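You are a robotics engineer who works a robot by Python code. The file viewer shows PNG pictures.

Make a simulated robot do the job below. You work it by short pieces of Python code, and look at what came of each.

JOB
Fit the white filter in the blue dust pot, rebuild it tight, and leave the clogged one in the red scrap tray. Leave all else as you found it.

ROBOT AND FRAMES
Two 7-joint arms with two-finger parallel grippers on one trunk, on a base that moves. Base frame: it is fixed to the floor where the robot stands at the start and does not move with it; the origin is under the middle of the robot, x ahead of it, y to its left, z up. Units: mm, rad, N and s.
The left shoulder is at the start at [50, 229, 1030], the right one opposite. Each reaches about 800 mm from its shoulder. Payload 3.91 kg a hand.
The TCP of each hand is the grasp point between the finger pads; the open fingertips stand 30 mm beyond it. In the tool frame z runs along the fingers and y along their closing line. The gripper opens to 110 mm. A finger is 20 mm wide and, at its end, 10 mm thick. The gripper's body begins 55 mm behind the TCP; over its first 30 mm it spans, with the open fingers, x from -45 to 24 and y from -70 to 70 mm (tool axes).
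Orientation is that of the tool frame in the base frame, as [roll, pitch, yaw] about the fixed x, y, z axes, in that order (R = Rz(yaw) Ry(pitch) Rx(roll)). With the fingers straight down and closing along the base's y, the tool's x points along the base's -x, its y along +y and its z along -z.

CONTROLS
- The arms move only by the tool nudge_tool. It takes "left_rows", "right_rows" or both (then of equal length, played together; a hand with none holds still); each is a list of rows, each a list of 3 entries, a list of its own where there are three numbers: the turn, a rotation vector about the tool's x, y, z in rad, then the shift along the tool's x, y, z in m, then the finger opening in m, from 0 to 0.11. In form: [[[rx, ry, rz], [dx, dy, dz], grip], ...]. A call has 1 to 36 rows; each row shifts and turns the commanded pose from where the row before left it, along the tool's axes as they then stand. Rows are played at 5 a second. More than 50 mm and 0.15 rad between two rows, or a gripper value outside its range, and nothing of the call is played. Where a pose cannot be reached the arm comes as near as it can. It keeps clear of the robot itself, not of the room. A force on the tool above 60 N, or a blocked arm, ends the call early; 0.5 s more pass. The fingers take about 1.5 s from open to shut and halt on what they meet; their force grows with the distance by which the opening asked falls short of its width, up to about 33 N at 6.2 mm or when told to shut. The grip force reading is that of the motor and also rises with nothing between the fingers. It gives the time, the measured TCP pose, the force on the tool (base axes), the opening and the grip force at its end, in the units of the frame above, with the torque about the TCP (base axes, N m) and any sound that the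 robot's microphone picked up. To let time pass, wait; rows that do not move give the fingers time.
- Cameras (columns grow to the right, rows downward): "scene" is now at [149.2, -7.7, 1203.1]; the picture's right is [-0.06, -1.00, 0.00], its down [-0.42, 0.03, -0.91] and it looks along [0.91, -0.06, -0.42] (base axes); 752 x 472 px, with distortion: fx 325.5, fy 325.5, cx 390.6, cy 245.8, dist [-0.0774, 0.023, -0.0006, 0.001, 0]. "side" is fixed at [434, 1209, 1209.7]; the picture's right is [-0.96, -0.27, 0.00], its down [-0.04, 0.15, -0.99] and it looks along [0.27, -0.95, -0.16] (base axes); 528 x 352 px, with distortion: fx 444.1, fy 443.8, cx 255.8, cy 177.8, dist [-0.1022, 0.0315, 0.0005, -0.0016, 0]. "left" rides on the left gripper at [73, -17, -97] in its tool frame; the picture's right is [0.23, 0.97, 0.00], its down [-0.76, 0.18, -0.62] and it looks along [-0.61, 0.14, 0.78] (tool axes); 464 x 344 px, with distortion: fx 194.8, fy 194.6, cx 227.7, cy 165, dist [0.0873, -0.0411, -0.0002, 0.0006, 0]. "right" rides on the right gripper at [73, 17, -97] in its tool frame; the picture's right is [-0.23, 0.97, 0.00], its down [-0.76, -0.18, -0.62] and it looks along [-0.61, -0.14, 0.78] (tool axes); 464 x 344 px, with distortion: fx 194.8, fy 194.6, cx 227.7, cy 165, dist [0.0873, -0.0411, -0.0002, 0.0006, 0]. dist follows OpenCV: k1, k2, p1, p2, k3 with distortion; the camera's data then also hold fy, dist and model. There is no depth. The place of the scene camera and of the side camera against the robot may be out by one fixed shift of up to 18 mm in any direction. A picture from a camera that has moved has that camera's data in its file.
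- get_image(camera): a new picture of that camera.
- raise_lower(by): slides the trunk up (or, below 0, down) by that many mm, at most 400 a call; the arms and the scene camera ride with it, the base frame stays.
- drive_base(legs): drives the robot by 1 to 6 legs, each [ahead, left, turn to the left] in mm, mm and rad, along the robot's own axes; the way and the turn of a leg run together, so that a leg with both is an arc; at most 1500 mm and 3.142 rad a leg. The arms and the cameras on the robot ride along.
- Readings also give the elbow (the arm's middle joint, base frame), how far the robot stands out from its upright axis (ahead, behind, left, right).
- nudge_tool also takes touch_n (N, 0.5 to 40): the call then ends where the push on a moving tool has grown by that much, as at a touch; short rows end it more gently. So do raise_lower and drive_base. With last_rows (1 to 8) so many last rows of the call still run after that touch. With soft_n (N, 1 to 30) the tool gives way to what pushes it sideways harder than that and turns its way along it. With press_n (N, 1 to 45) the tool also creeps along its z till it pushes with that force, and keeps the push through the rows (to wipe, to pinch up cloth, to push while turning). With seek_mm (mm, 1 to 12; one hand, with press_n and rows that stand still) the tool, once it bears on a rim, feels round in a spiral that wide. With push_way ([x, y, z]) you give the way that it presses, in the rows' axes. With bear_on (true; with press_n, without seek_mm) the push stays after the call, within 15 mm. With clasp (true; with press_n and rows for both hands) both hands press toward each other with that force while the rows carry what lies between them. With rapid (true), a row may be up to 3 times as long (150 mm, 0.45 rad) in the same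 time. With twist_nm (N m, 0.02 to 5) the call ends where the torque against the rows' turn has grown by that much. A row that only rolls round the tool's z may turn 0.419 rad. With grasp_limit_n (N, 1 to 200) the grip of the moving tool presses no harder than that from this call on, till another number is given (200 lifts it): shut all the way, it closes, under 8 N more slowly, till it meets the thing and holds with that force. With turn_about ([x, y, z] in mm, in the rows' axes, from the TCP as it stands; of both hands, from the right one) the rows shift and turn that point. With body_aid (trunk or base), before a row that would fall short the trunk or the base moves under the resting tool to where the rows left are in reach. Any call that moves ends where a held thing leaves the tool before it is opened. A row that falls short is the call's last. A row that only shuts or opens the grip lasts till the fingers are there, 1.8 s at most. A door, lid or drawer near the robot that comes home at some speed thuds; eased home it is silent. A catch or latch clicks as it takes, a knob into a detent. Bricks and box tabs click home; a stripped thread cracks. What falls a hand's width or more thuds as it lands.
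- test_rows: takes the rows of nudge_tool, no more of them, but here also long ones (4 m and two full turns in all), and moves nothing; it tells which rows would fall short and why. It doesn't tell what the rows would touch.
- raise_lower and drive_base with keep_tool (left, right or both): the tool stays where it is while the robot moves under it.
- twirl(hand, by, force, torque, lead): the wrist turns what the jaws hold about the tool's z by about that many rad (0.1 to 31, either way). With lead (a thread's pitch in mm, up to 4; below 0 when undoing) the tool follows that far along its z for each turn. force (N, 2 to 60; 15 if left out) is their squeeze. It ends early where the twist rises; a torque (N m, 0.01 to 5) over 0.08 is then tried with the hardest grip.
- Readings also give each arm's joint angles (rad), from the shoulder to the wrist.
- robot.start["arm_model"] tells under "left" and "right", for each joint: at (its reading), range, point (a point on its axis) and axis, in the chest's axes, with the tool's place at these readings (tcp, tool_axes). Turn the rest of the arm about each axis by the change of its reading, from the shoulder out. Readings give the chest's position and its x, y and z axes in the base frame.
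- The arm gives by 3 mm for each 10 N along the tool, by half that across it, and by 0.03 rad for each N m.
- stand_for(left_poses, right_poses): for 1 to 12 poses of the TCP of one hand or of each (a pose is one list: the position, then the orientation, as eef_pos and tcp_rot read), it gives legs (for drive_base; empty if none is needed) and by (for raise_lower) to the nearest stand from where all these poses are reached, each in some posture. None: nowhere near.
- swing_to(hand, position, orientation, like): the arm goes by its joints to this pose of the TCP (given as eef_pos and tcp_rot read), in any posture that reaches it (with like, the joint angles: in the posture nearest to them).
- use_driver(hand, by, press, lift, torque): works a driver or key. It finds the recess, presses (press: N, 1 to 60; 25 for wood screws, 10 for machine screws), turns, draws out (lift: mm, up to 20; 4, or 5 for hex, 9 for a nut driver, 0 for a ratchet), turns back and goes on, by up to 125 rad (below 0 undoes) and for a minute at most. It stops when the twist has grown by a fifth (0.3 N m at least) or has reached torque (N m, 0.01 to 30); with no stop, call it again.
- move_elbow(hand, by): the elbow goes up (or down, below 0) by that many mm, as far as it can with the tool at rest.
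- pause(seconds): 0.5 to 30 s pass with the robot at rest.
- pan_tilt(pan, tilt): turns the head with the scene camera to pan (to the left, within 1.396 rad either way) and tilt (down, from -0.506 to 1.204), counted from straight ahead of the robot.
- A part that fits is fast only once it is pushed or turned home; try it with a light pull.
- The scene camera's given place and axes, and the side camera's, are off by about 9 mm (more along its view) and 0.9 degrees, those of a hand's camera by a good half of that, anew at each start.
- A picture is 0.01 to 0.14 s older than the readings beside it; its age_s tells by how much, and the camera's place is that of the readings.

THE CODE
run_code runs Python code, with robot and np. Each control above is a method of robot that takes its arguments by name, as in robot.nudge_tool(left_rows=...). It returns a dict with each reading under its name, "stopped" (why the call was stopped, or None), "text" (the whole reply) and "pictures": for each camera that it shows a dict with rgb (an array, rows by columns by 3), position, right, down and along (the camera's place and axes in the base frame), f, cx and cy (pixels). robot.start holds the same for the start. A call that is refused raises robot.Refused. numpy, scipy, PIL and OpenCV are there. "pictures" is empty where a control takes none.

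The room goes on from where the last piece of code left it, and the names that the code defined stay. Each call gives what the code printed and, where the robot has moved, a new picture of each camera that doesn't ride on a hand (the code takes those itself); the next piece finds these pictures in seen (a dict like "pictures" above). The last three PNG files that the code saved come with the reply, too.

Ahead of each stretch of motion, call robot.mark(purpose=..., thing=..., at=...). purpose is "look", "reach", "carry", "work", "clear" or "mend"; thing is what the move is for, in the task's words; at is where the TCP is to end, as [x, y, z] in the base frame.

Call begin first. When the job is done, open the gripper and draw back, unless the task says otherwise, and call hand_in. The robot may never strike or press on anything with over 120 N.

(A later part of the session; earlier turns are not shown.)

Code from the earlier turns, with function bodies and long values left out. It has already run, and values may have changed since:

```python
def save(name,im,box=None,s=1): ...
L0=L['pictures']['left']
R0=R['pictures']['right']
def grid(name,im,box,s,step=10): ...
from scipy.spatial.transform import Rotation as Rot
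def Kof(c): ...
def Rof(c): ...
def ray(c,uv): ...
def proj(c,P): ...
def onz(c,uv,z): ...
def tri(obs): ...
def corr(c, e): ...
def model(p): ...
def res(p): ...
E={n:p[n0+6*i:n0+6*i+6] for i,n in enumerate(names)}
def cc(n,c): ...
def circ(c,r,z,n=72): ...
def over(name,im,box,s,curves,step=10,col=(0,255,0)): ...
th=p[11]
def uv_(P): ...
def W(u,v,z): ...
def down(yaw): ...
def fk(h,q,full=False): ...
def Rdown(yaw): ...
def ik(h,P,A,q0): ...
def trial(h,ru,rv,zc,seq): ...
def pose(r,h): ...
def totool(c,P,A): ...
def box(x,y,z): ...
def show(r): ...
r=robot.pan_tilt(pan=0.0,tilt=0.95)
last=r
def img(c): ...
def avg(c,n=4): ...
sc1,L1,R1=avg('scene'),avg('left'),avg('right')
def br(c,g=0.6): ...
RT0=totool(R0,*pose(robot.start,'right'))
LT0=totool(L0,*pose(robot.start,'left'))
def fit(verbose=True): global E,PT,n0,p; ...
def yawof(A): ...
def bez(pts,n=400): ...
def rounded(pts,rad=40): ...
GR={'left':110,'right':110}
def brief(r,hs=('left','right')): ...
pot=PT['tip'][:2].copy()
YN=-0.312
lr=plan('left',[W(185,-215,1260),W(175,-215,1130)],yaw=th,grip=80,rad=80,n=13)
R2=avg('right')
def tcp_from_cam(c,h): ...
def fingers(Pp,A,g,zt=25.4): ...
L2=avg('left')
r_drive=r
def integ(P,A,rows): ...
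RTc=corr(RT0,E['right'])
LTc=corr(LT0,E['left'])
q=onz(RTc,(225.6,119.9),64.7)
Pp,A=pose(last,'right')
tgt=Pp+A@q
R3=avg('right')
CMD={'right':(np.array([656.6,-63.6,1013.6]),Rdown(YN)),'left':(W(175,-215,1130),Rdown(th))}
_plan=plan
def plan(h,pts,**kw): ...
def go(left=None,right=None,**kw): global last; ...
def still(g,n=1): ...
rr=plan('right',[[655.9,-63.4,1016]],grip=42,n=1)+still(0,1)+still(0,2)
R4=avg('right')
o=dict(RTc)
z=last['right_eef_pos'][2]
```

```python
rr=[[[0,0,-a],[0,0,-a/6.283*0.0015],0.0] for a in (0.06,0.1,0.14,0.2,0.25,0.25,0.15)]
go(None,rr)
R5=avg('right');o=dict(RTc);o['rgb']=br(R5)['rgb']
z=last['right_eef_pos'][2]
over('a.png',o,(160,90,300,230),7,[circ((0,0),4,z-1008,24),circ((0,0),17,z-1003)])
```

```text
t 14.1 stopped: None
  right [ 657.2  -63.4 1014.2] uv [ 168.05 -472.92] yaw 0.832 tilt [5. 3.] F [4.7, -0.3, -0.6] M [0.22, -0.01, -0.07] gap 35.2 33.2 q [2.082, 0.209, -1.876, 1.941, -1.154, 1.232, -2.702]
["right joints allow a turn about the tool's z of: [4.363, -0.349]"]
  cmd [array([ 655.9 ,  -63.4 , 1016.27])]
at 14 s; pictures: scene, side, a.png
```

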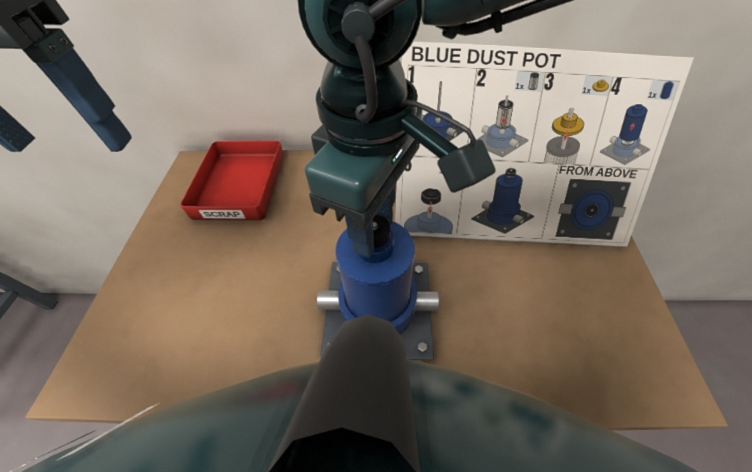

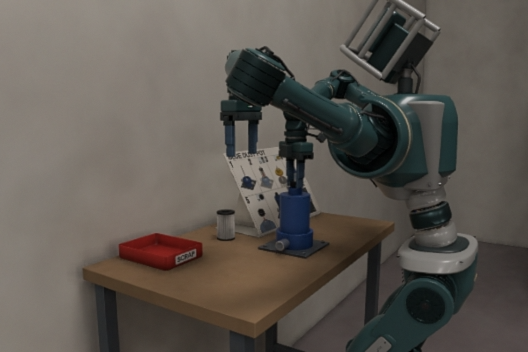

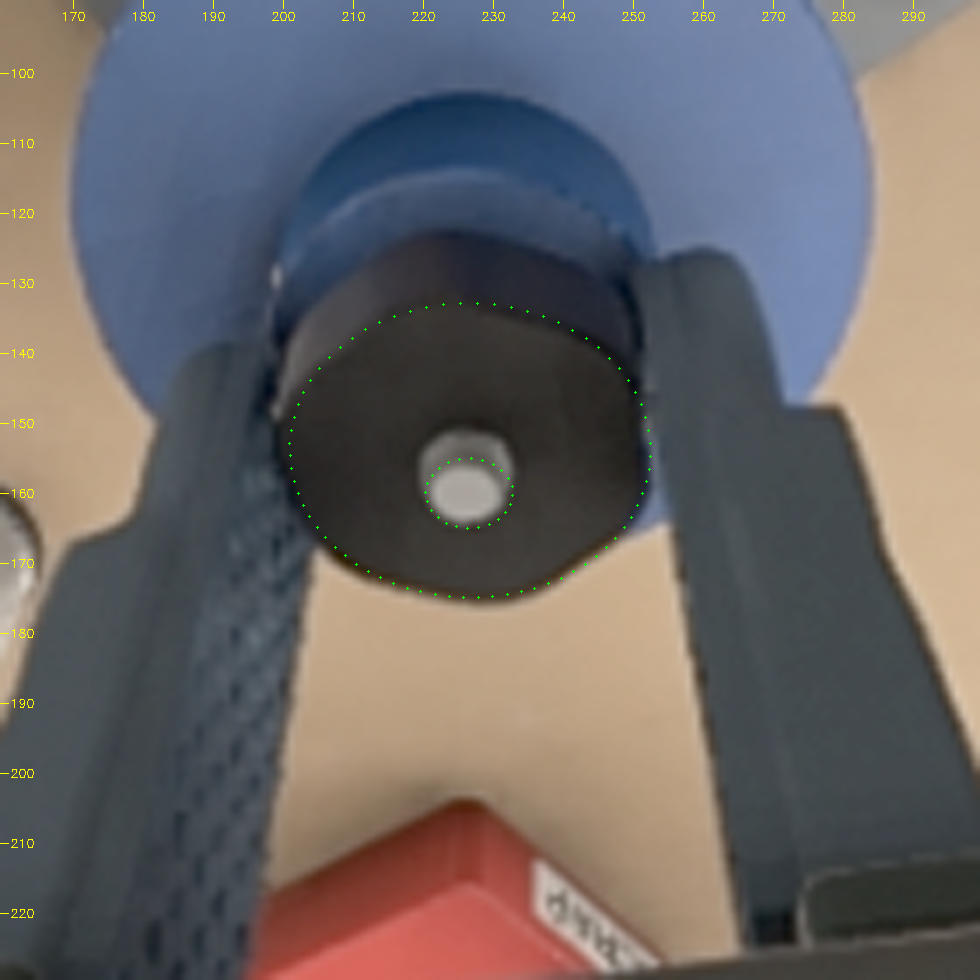

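```python
last=robot.twirl(hand='right',by=-12.57,force=20,lead=-1.5);brief(last,['right'])
def handview(name,h='right',cur=(),box_=(160,90,300,230),s=7):
    im=avg(h);o=dict(RTc if h=='right' else LTc);o['rgb']=br(im)['rgb'];over(name,o,box_,s,cur);return im
z=last['right_eef_pos'][2]
R6=handview('a.png',cur=[circ((0,0),4,z-1008,24),circ((0,0),17,z-1003)])
```

```text
t 72.2 stopped: None
  right [ 656.8  -63.2 1017.8] uv [ 167.61 -472.85] yaw 0.836 tilt [ 2. 13.] F [0.4, 0.2, -0.4] M [-0.01, 0.0, 0.01] gap 54.1 0.1 q [1.67, 0.26, -1.478, 1.937, -1.436, 1.634, -2.602]
['fingers rolled: -12.566', 'strokes: 5']
at 72 s; pictures: scene, side, a.png
```

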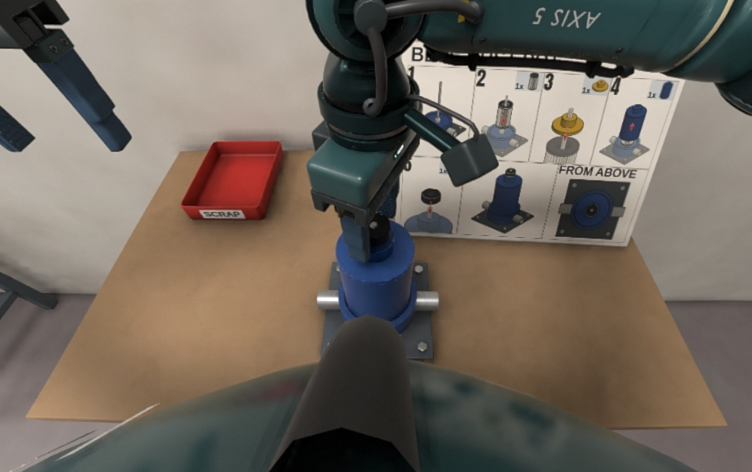

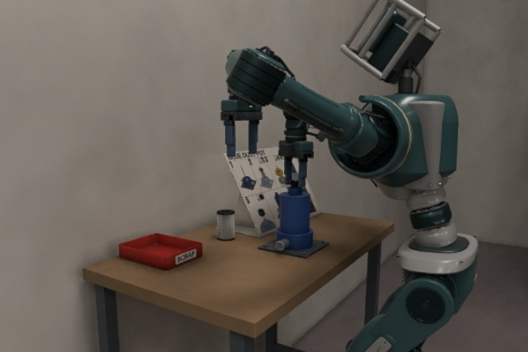

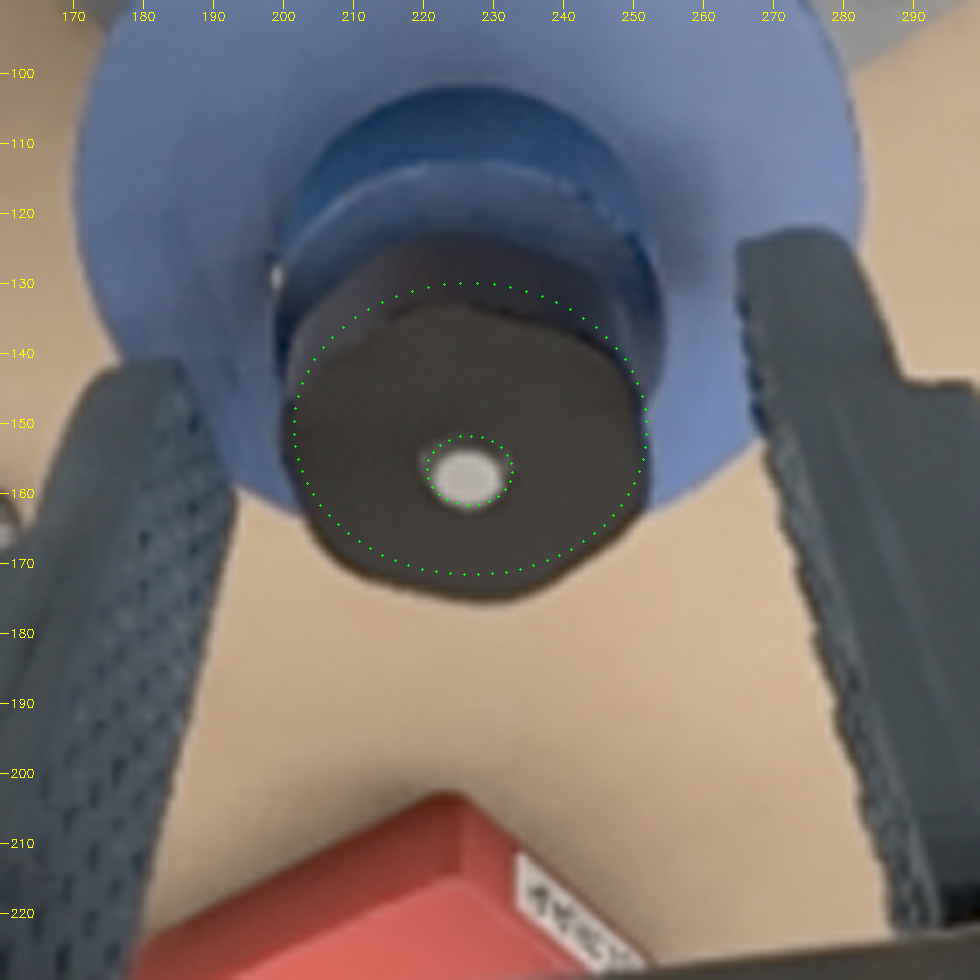

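```python
import time;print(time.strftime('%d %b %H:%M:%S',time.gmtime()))
last=robot.twirl(hand='right',by=-31,force=20,lead=-1.5);brief(last,['right'])
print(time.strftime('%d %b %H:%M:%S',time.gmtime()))
z=last['right_eef_pos'][2]
R7=handview('a.png',cur=[circ((0,0),4,z-1008,24),circ((0,0),17,11.8)])
```

```text
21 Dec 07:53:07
t 126.8 stopped: it has come off its thread and is still held
  right [ 655.2  -64.4 1023.8] uv [ 166.46 -474.49] yaw 0.842 tilt [-6.  2.] F [-0.3, 0.1, 0.1] M [0.0, 0.0, -0.03] gap 35.2 18.8 q [1.595, 0.244, -1.395, 1.93, -1.477, 1.731, -2.599]
['fingers rolled: -12.566', 'strokes: 5', 'stopped: it has come off its thread and is still held']
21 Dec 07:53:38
at 127 s; pictures: scene, side, a.png
```

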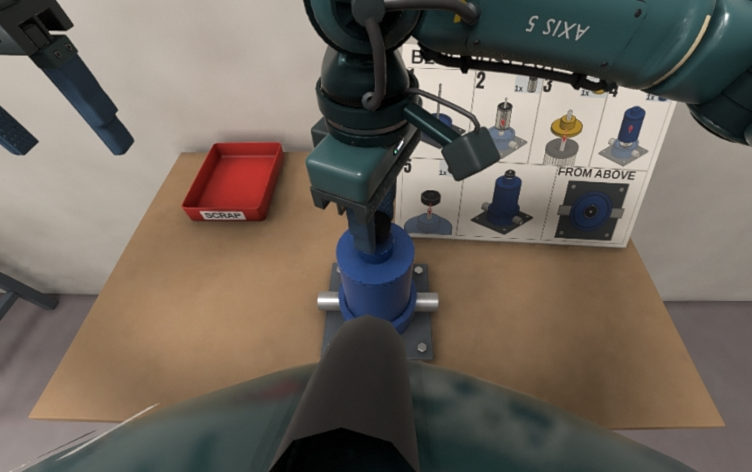

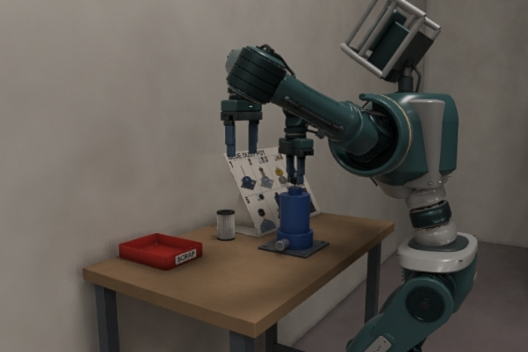

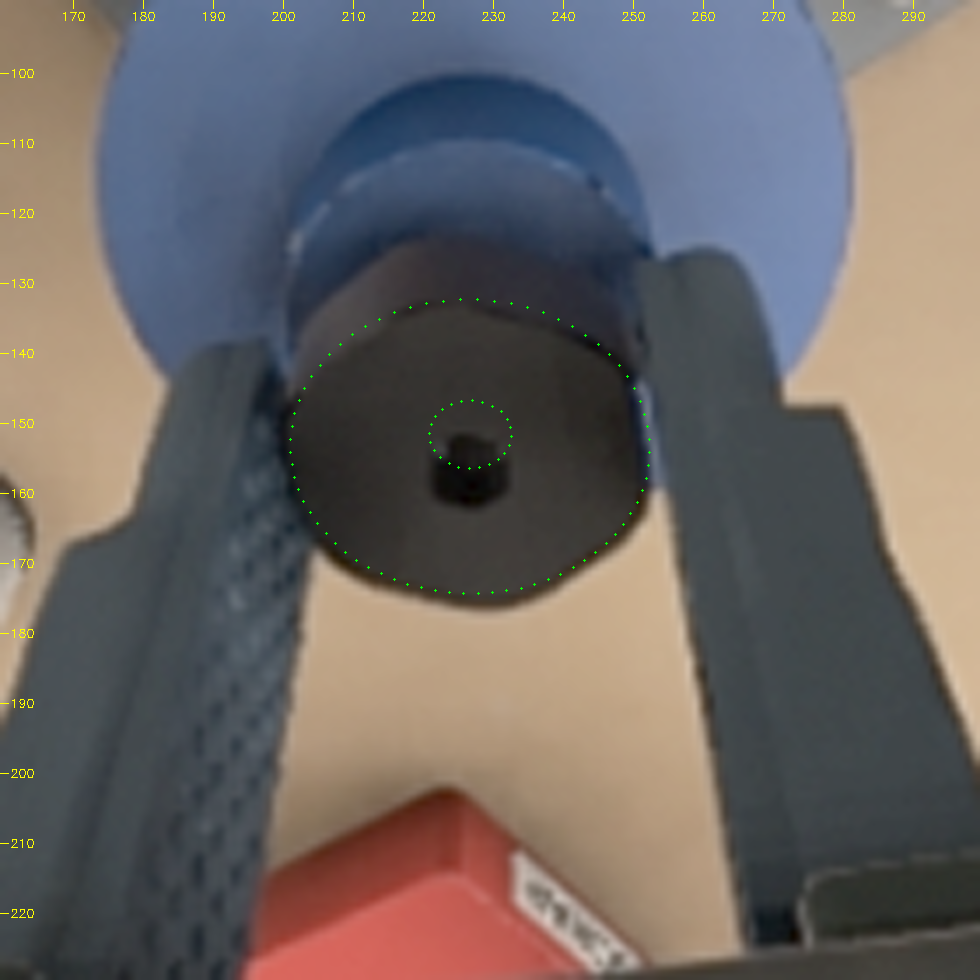

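```python
print(last['chest position'],last['right_elbow'],last['left_eef_pos'])
CMD['right']=pose(last,'right');GR['right']=0
P0=CMD['right'][0]
NUT=W(130,-655,0)
robot.mark(purpose='carry',thing='black nut, to the table',at=[NUT[0],NUT[1],834])
rr=plan('right',[P0+[0,0,22]],n=2,grip=0)
st=integ(*CMD['right'],rr)
rr+=plan('right',[P0+[0,0,50],NUT+[0,0,1030],NUT+[0,0,846]],yaw=th,rad=[25,90],start=st,tw=(0.05,0.85),step=38,grip=0)
t=robot.test_rows(right_rows=rr)['text'];print(len(rr),t)
if 'every row' in t:
    go(None,rr)
    R8=handview('a.png',cur=[circ((0,0),17,11.8)])
```

```text
[331.1, 27.8, 1153.3] [581.7, -353.3, 1161.3] [745.2, 177.7, 1128.3]
14 every row is in reach
t 130.0 stopped: None
  right [ 564.2 -222.3  845.4] uv [ 129.49 -652.95] yaw -0.317 tilt [-1. -2.] F [0.6, 0.3, -0.8] M [0.02, 0.02, 0.01] gap 34.8 32.3 q [1.251, 0.895, -1.714, 2.309, -1.986, 1.428, -1.677]
["right joints allow a turn about the tool's z of: [5.061, -1.396]"]
  cmd [array([ 564.04, -224.41,  846.  ])]
at 130 s; pictures: scene, side, a.png
```

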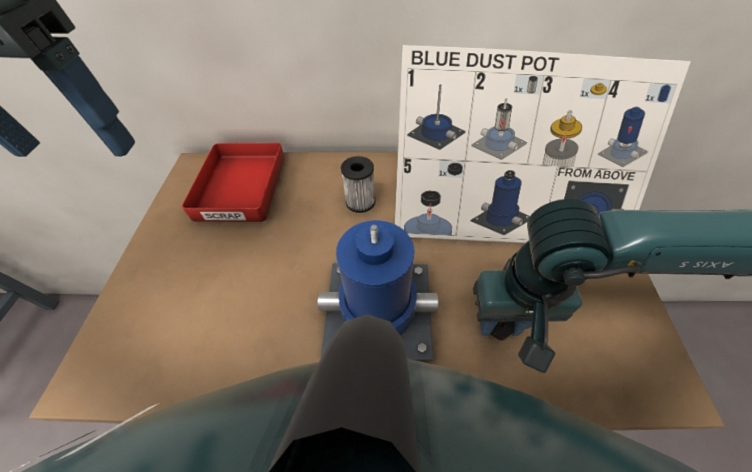

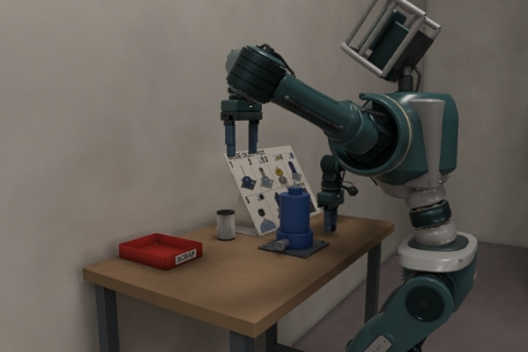

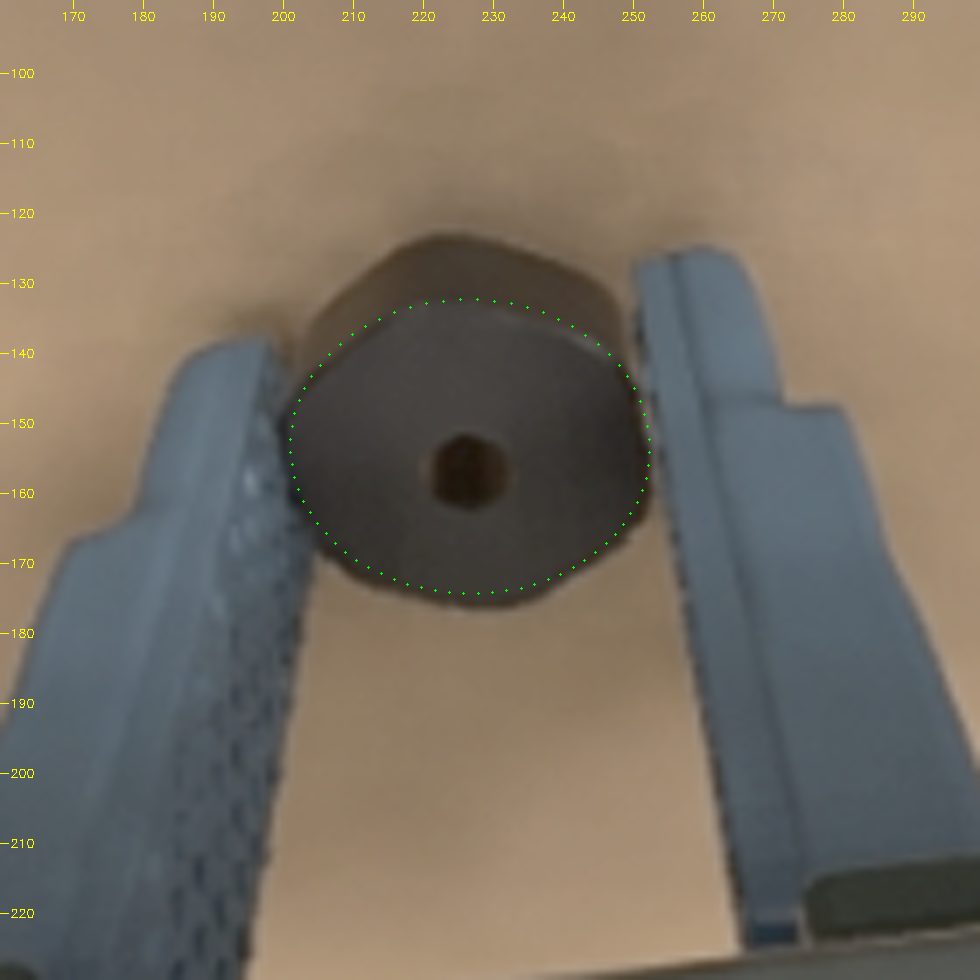

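```python
def dz(d,g,n=1): return [[[0,0,0],[0,0,d/1000],g/1000]]*n
go(None,dz(3,0,3)+dz(1.5,0,8),touch_n=2.5)
R9=handview('a.png',cur=[circ((0,0),17,11.8)])
```

```text
t 132.2 stopped: stopped in row 9 (right hand): the force on the tool changed by as much as was asked; the commanded pose now lies on the row's line, as far along as the tool got
  right [ 565.8 -222.6  831.3] uv [ 131.11 -652.73] yaw -0.315 tilt [-1. -2.] F [0.0, -0.3, 0.6] M [-0.01, 0.02, -0.01] gap 34.8 31.8 q [1.225, 0.888, -1.73, 2.286, -2.021, 1.405, -1.681]
["right joints allow a turn about the tool's z of: [5.061, -1.396]", "stopped in row 9 (right hand): the force on the tool changed by as much as was asked; the commanded pose now lies on the row's line, as far along as the tool got"]
  cmd [array([ 565.8, -222.6,  831.3])]
at 132 s; pictures: scene, side, a.png
```

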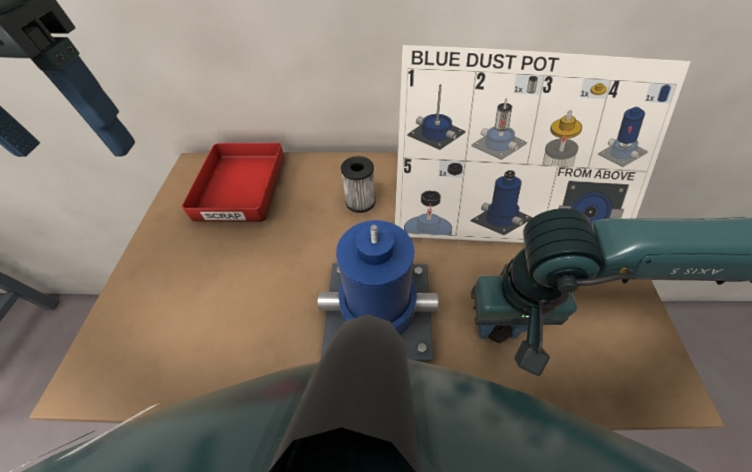

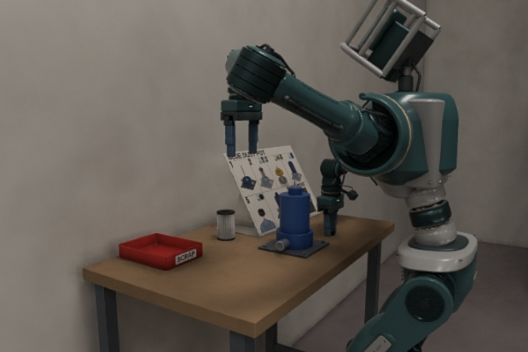

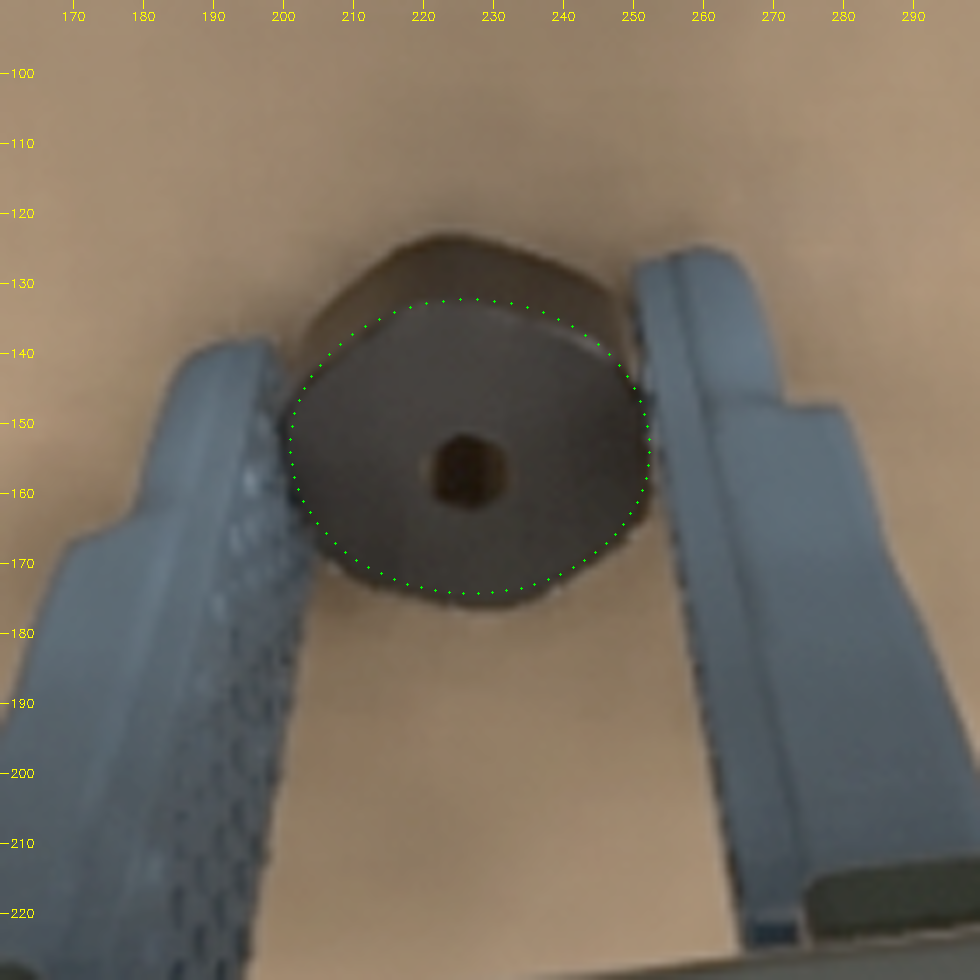

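```python
CMD['right']=(np.array([565.0,-222.45,831.3]),Rdown(th));NUTP=CMD['right'][0].copy()
AX=np.array([656.5,-63.4,0])
robot.mark(purpose='clear',thing='black nut',at=list(NUTP+[0,0,30]))
go(None,still(52,1))
R10=avg('right')
robot.mark(purpose='reach',thing='blue cover of the dust pot',at=list(AX+[0,0,966]))
rr=plan('right',[NUTP*[1,1,0]+[0,0,1075],AX+[0,0,1075],AX+[0,0,1010]],yaw=th,grip=110,rad=[110,45],gw=(0.1,0.6),step=40)
t=robot.test_rows(right_rows=rr)['text'];print(len(rr),t)
if 'every row' in t:
    go(None,rr)
    z=last['right_eef_pos'][2]
    R11=handview('a.png',cur=[circ((0,0),4,z-1008,24),circ((0,0),20,z-985),circ((0,0),45,z-967)],box_=(130,40,330,230),s=5)
o=dict(RTc);o['rgb']=br(R10)['rgb'];over('b.png',o,(160,90,300,230),7,[circ((0,0),17,11.8)]);
```

```text
t 132.8 stopped: None
  right [ 565.8 -222.6  831.3] uv [ 131.11 -652.73] yaw -0.315 tilt [-1. -2.] F [0.2, 0.0, -0.2] M [0.02, -0.01, -0.02] gap 51.4 0.1 q [1.225, 0.888, -1.73, 2.286, -2.021, 1.405, -1.681]
["right joints allow a turn about the tool's z of: [5.061, -1.396]"]
  cmd [array([ 565.  , -222.45,  831.3 ])]
13 every row is in reach
t 135.8 stopped: None
  right [ 655.7  -61.8 1010.5] uv [ 166.12 -471.87] yaw -0.317 tilt [-5.  3.] F [0.0, 0.1, -0.3] M [0.03, 0.03, 0.0] gap 109.9 0.0 q [1.651, 0.25, -1.494, 1.936, -1.459, 1.63, -1.445]
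["right joints allow a turn about the tool's z of: [5.236, -1.571]"]
  cmd [array([ 656.5,  -63.4, 1010. ])]
at 136 s; pictures: scene, side, a.png, b.png
```

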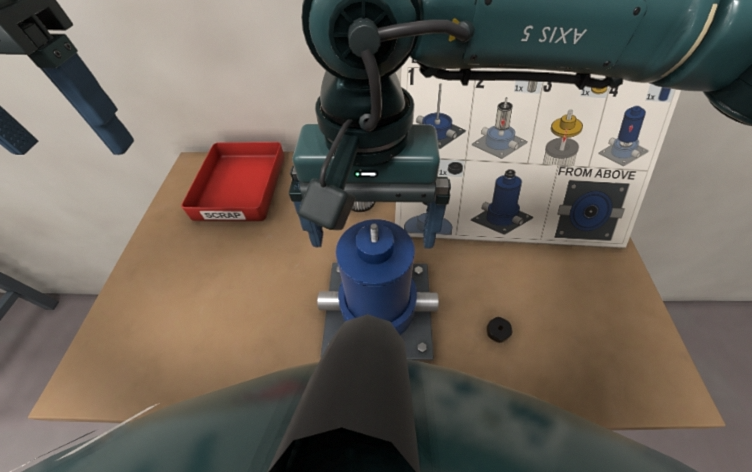

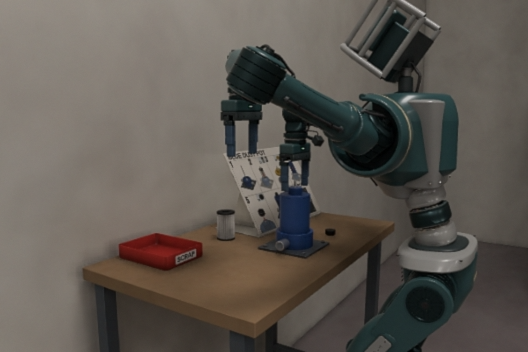

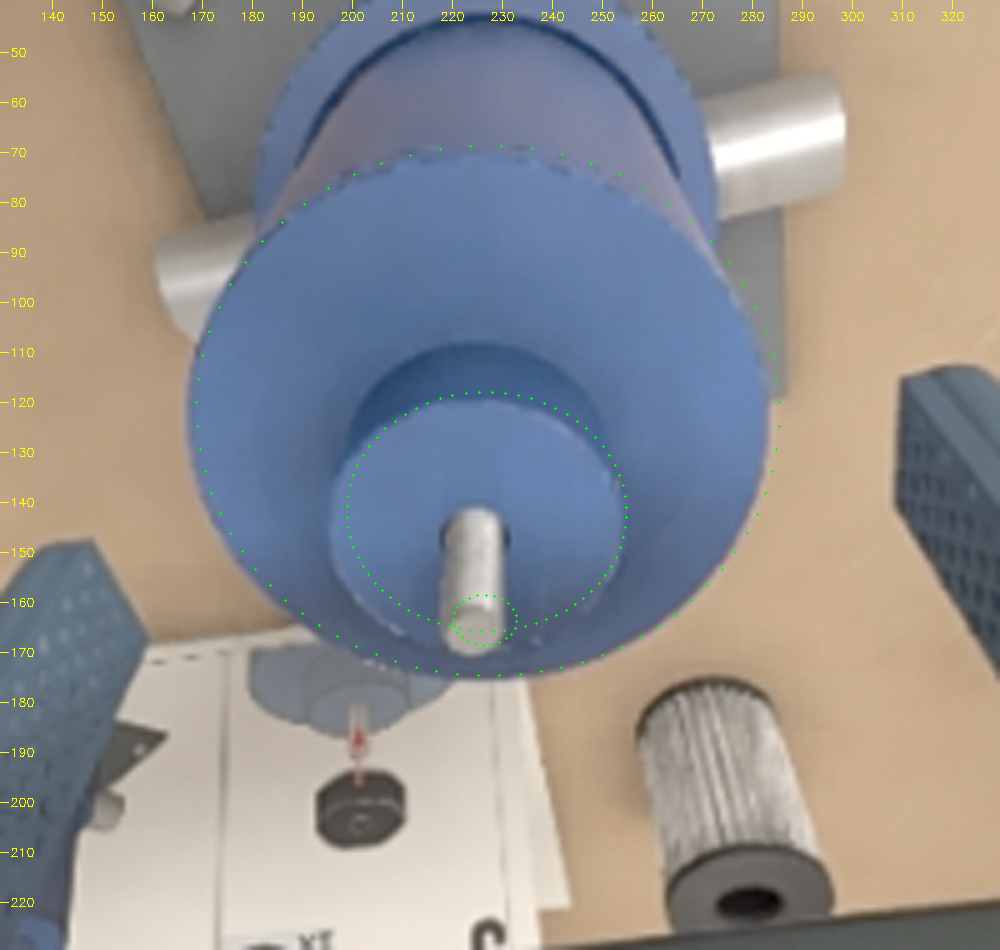

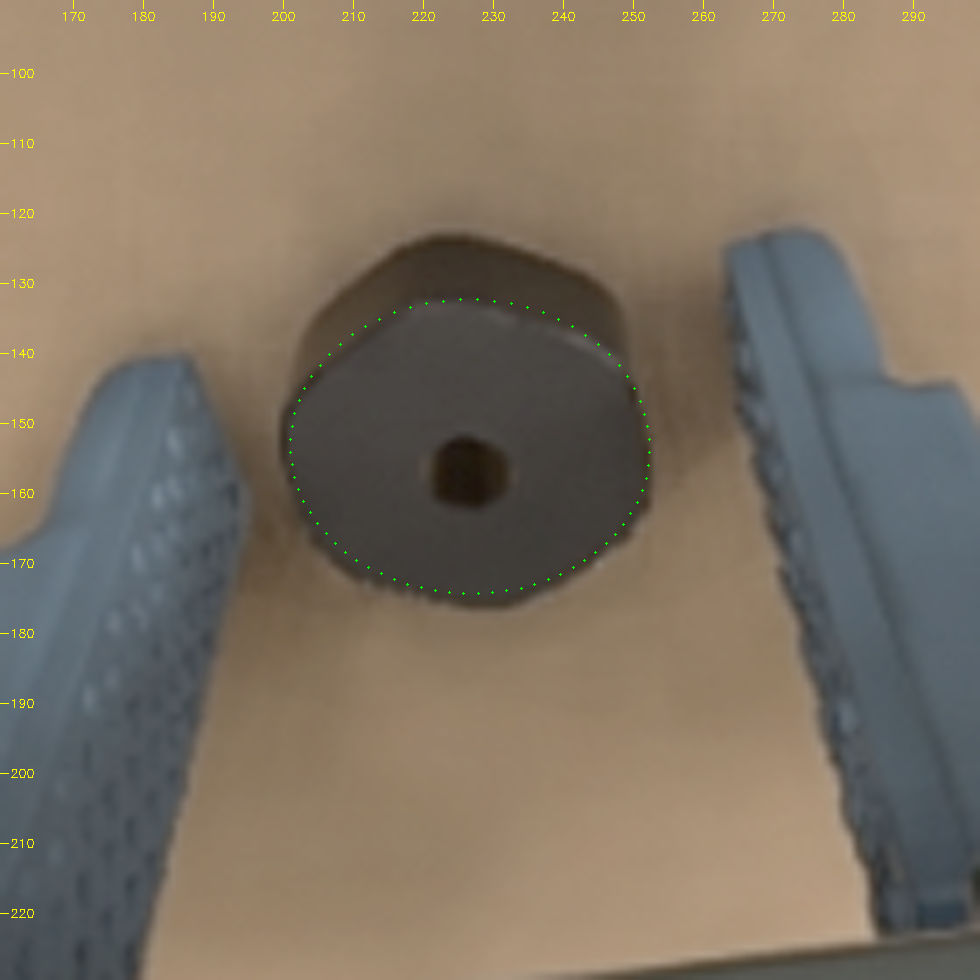

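```python
Pp,A=pose(last,'right');q=onz(RTc,(224.3,165.5),2.5);print(q,Pp+A@q)
rr=plan('right',[[656.7,-64.2,967]],grip=102,n=4)
go(None,rr)
z=last['right_eef_pos'][2]
R12=handview('a.png',cur=[circ((0,0),4,z-1008,24),circ((0,0),20,z-985),circ((0,0),45,z-967)],box_=(120,50,340,250),s=5)
```

```text
[-1.16 -1.69  2.5 ] [ 656.26  -63.76 1007.99]
t 137.3 stopped: None
  right [655.6 -64.5 968. ] uv [ 166.87 -474.46] yaw -0.317 tilt [-3.  3.] F [-0.4, 0.2, 0.4] M [-0.03, -0.02, 0.0] gap 102.3 0.1 q [1.592, 0.26, -1.581, 1.955, -1.548, 1.557, -1.443]
["right joints allow a turn about the tool's z of: [4.363, -1.571]"]
  cmd [array([656.7, -64.2, 967. ])]
at 137 s; pictures: scene, side, a.png
```

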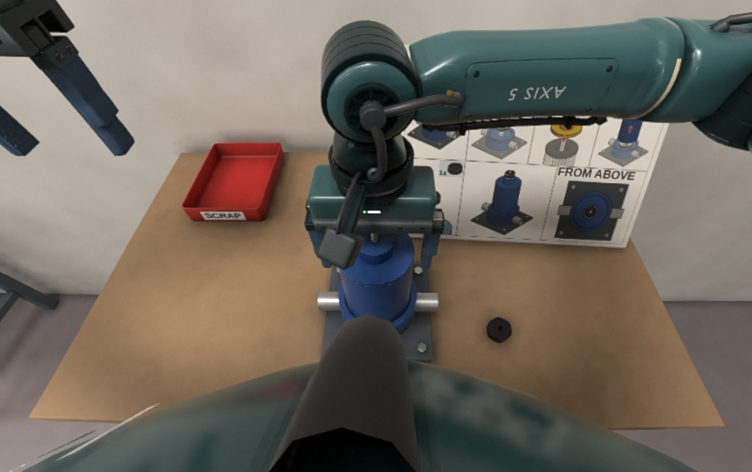

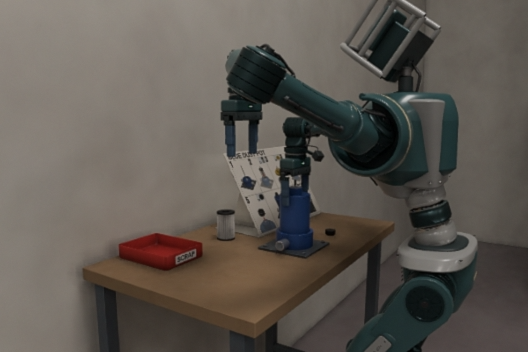

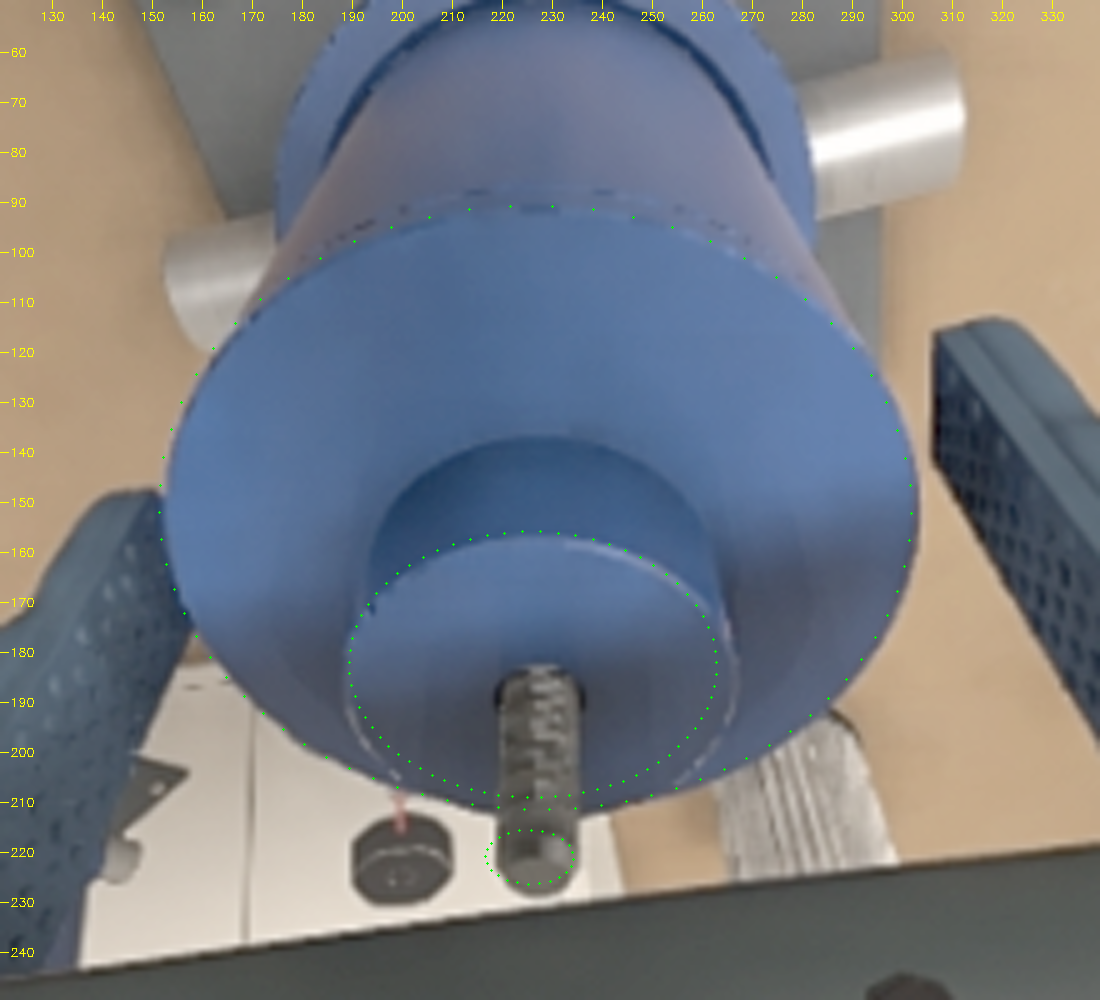

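```python
robot.mark(purpose='carry',thing='blue cover, off the rod',at=[656.7,-64.0,1160])
go(None,still(0,1)+still(0,1))
R13=avg('right');COV_GRIP=dict(last)
rr=dz(-3,0)+dz(-6,0)+dz(-10,0)+dz(-16,0)+dz(-22,0)+dz(-28,0,4)+dz(-18,0)+dz(-8,0)
t=robot.test_rows(right_rows=rr)['text'];print(t)
if 'every row' in t:
    go(None,rr)
    R14=avg('right');sd3=avg('side');sc3=avg('scene')
    save('a.png',np.hstack([br(R13)['rgb'],br(R14)['rgb']]),None,2)
    z=last['right_eef_pos'][2]
    over('b.png',br(cc('side',sd3)),(250,100,340,265),7,[circ(pot,4,1008,24),circ(pot,55,855)])
    over('c.png',cc('scene',sc3),(300,100,460,370),4,[circ(pot,4,1008,24),circ(pot,55,855)])
```

```text
t 138.0 stopped: None
  right [655.7 -64.4 968. ] uv [ 166.94 -474.33] yaw -0.317 tilt [-5.  3.] F [-0.7, -0.1, -0.1] M [-0.06, -0.02, 0.05] gap 89.6 33.2 q [1.592, 0.26, -1.581, 1.953, -1.548, 1.557, -1.443]
["right joints allow a turn about the tool's z of: [4.363, -1.571]"]
  cmd [array([656.7, -64.2, 967. ])]
every row is in reach
t 140.6 stopped: None
  right [ 656.5  -62.3 1161.8] uv [ 167.04 -472.09] yaw -0.317 tilt [-5.  3.] F [0.4, -0.1, -2.6] M [0.03, 0.0, -0.01] gap 89.6 32.9 q [1.998, 0.229, -1.382, 1.735, -1.1, 1.763, -1.543]
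["right joints allow a turn about the tool's z of: [5.411, -1.571]"]
  cmd [array([ 656.7,  -64.2, 1162. ])]
at 141 s; pictures: scene, side, a.png, b.png, c.png
```

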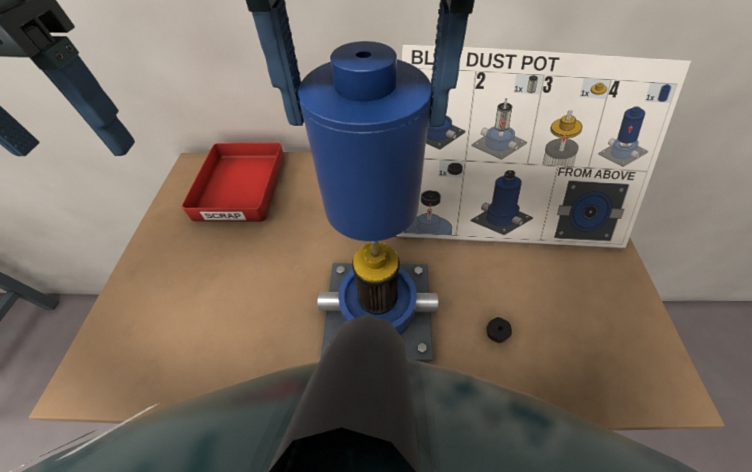

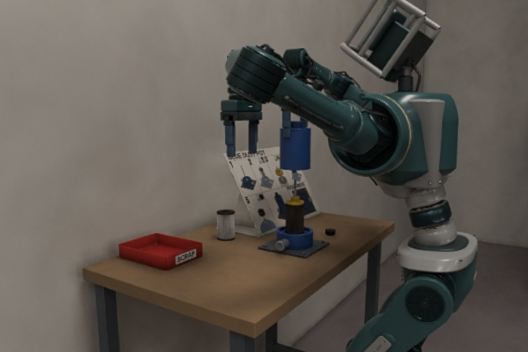

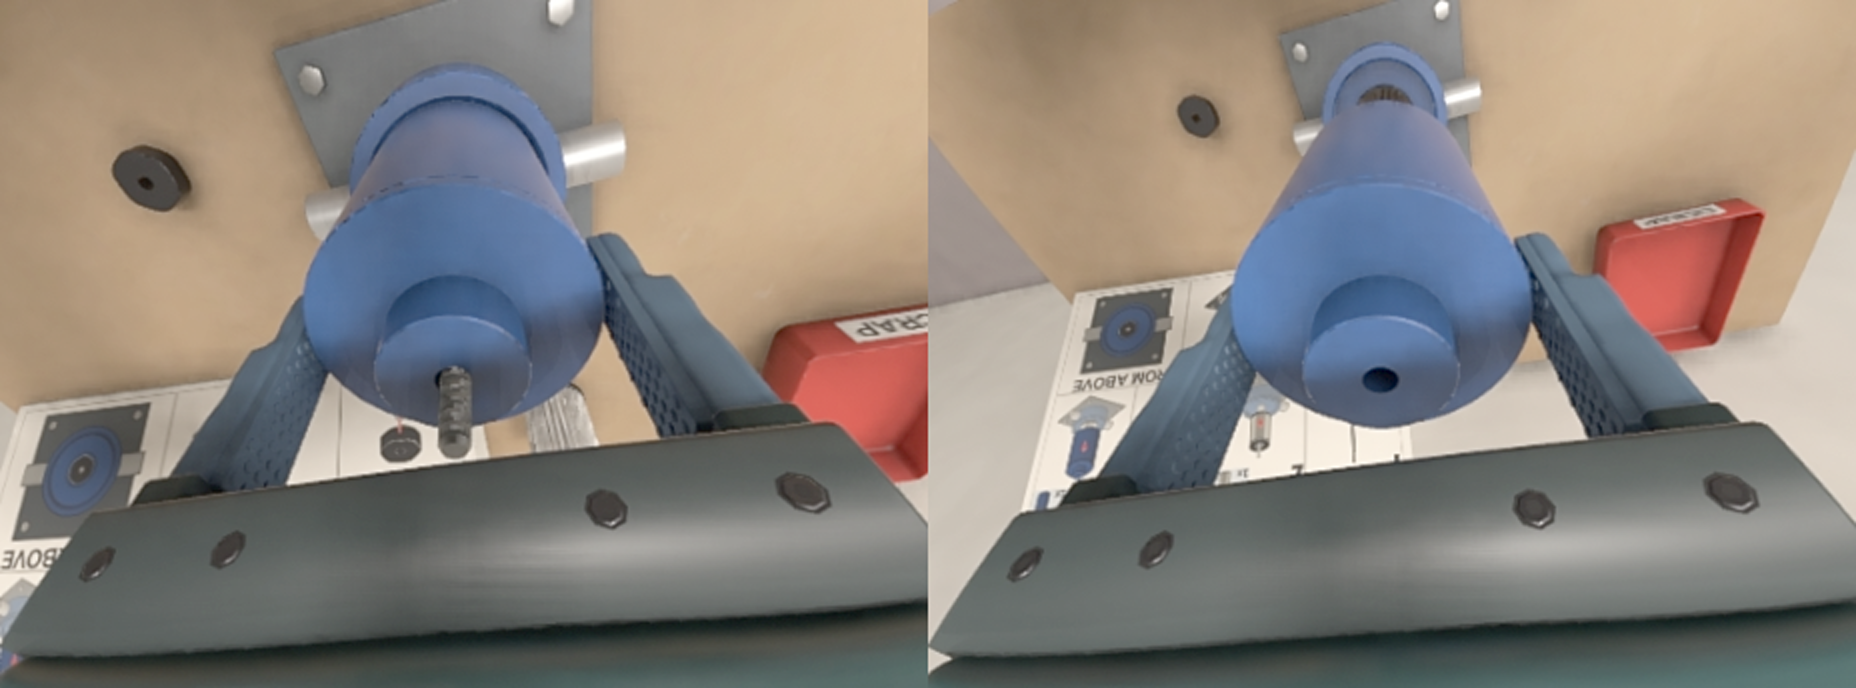

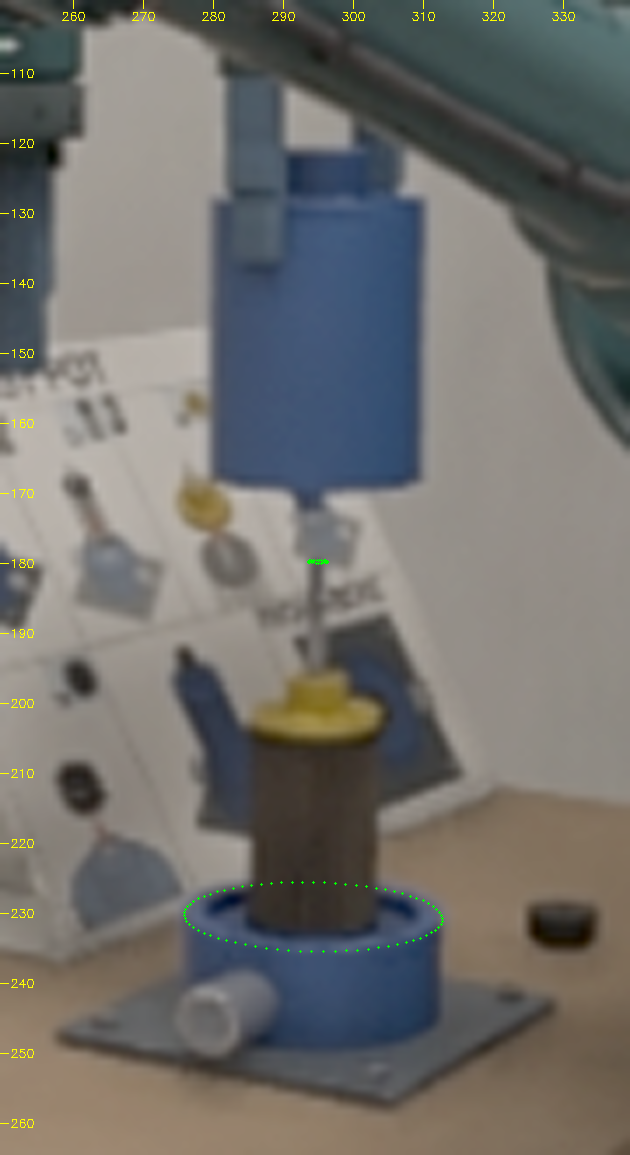

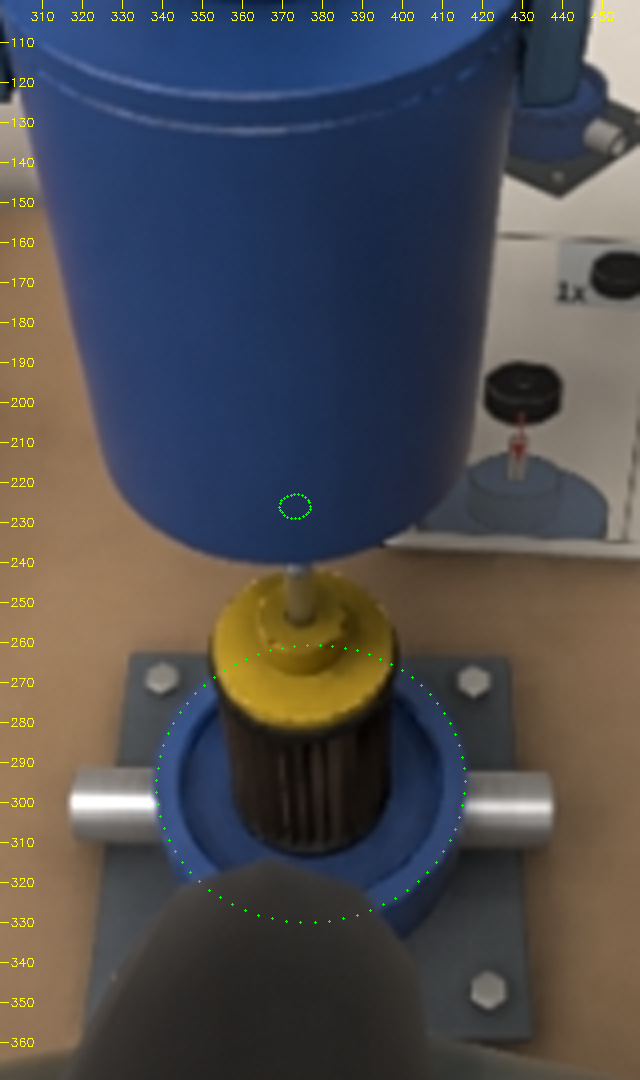

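```python
COV=W(195,-745,0)
robot.mark(purpose='carry',thing='blue cover, to the table',at=[COV[0],COV[1],924])
rr=plan('right',[W(180,-640,1165),COV+[0,0,1080],COV+[0,0,936]],rad=[80,70],step=38,grip=0)
t=robot.test_rows(right_rows=rr)['text'];print(len(rr),t)
if 'every row' in t:
    go(None,rr)
    go(None,dz(3,0,3)+dz(1.5,0,8),touch_n=4)
    R15=handview('a.png',cur=[circ((0,0),20,-17),circ((0,0),45,1)],box_=(120,50,340,250),s=5)
```

```text
13 every row is in reach
t 143.6 stopped: None
  right [ 595.6 -333.   933.5] uv [ 193.98 -748.24] yaw -0.317 tilt [-3.  3.] F [-0.1, 0.5, -2.6] M [-0.02, 0.01, -0.02] gap 89.6 32.7 q [1.538, 1.171, -1.644, 2.182, -1.637, 1.496, -2.124]
["right joints allow a turn about the tool's z of: [5.061, -0.873]"]
  cmd [array([ 597.58, -330.24,  936.  ])]
t 146.0 stopped: stopped in row 9 (right hand): the force on the tool changed by as much as was asked; the commanded pose now lies on the row's line, as far along as the tool got
  right [ 596.6 -331.2  923.5] uv [ 194.37 -746.22] yaw -0.317 tilt [-5.  3.] F [-0.1, -0.1, -3.2] M [-0.02, -0.01, 0.01] gap 89.6 32.8 q [1.508, 1.161, -1.655, 2.175, -1.667, 1.47, -2.117]
["right joints allow a turn about the tool's z of: [5.061, -0.873]", "stopped in row 9 (right hand): the force on the tool changed by as much as was asked; the commanded pose now lies on the row's line, as far along as the tool got"]
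  cmd [array([ 596.6, -331.2,  923.5])]
at 146 s; pictures: scene, side, a.png
```

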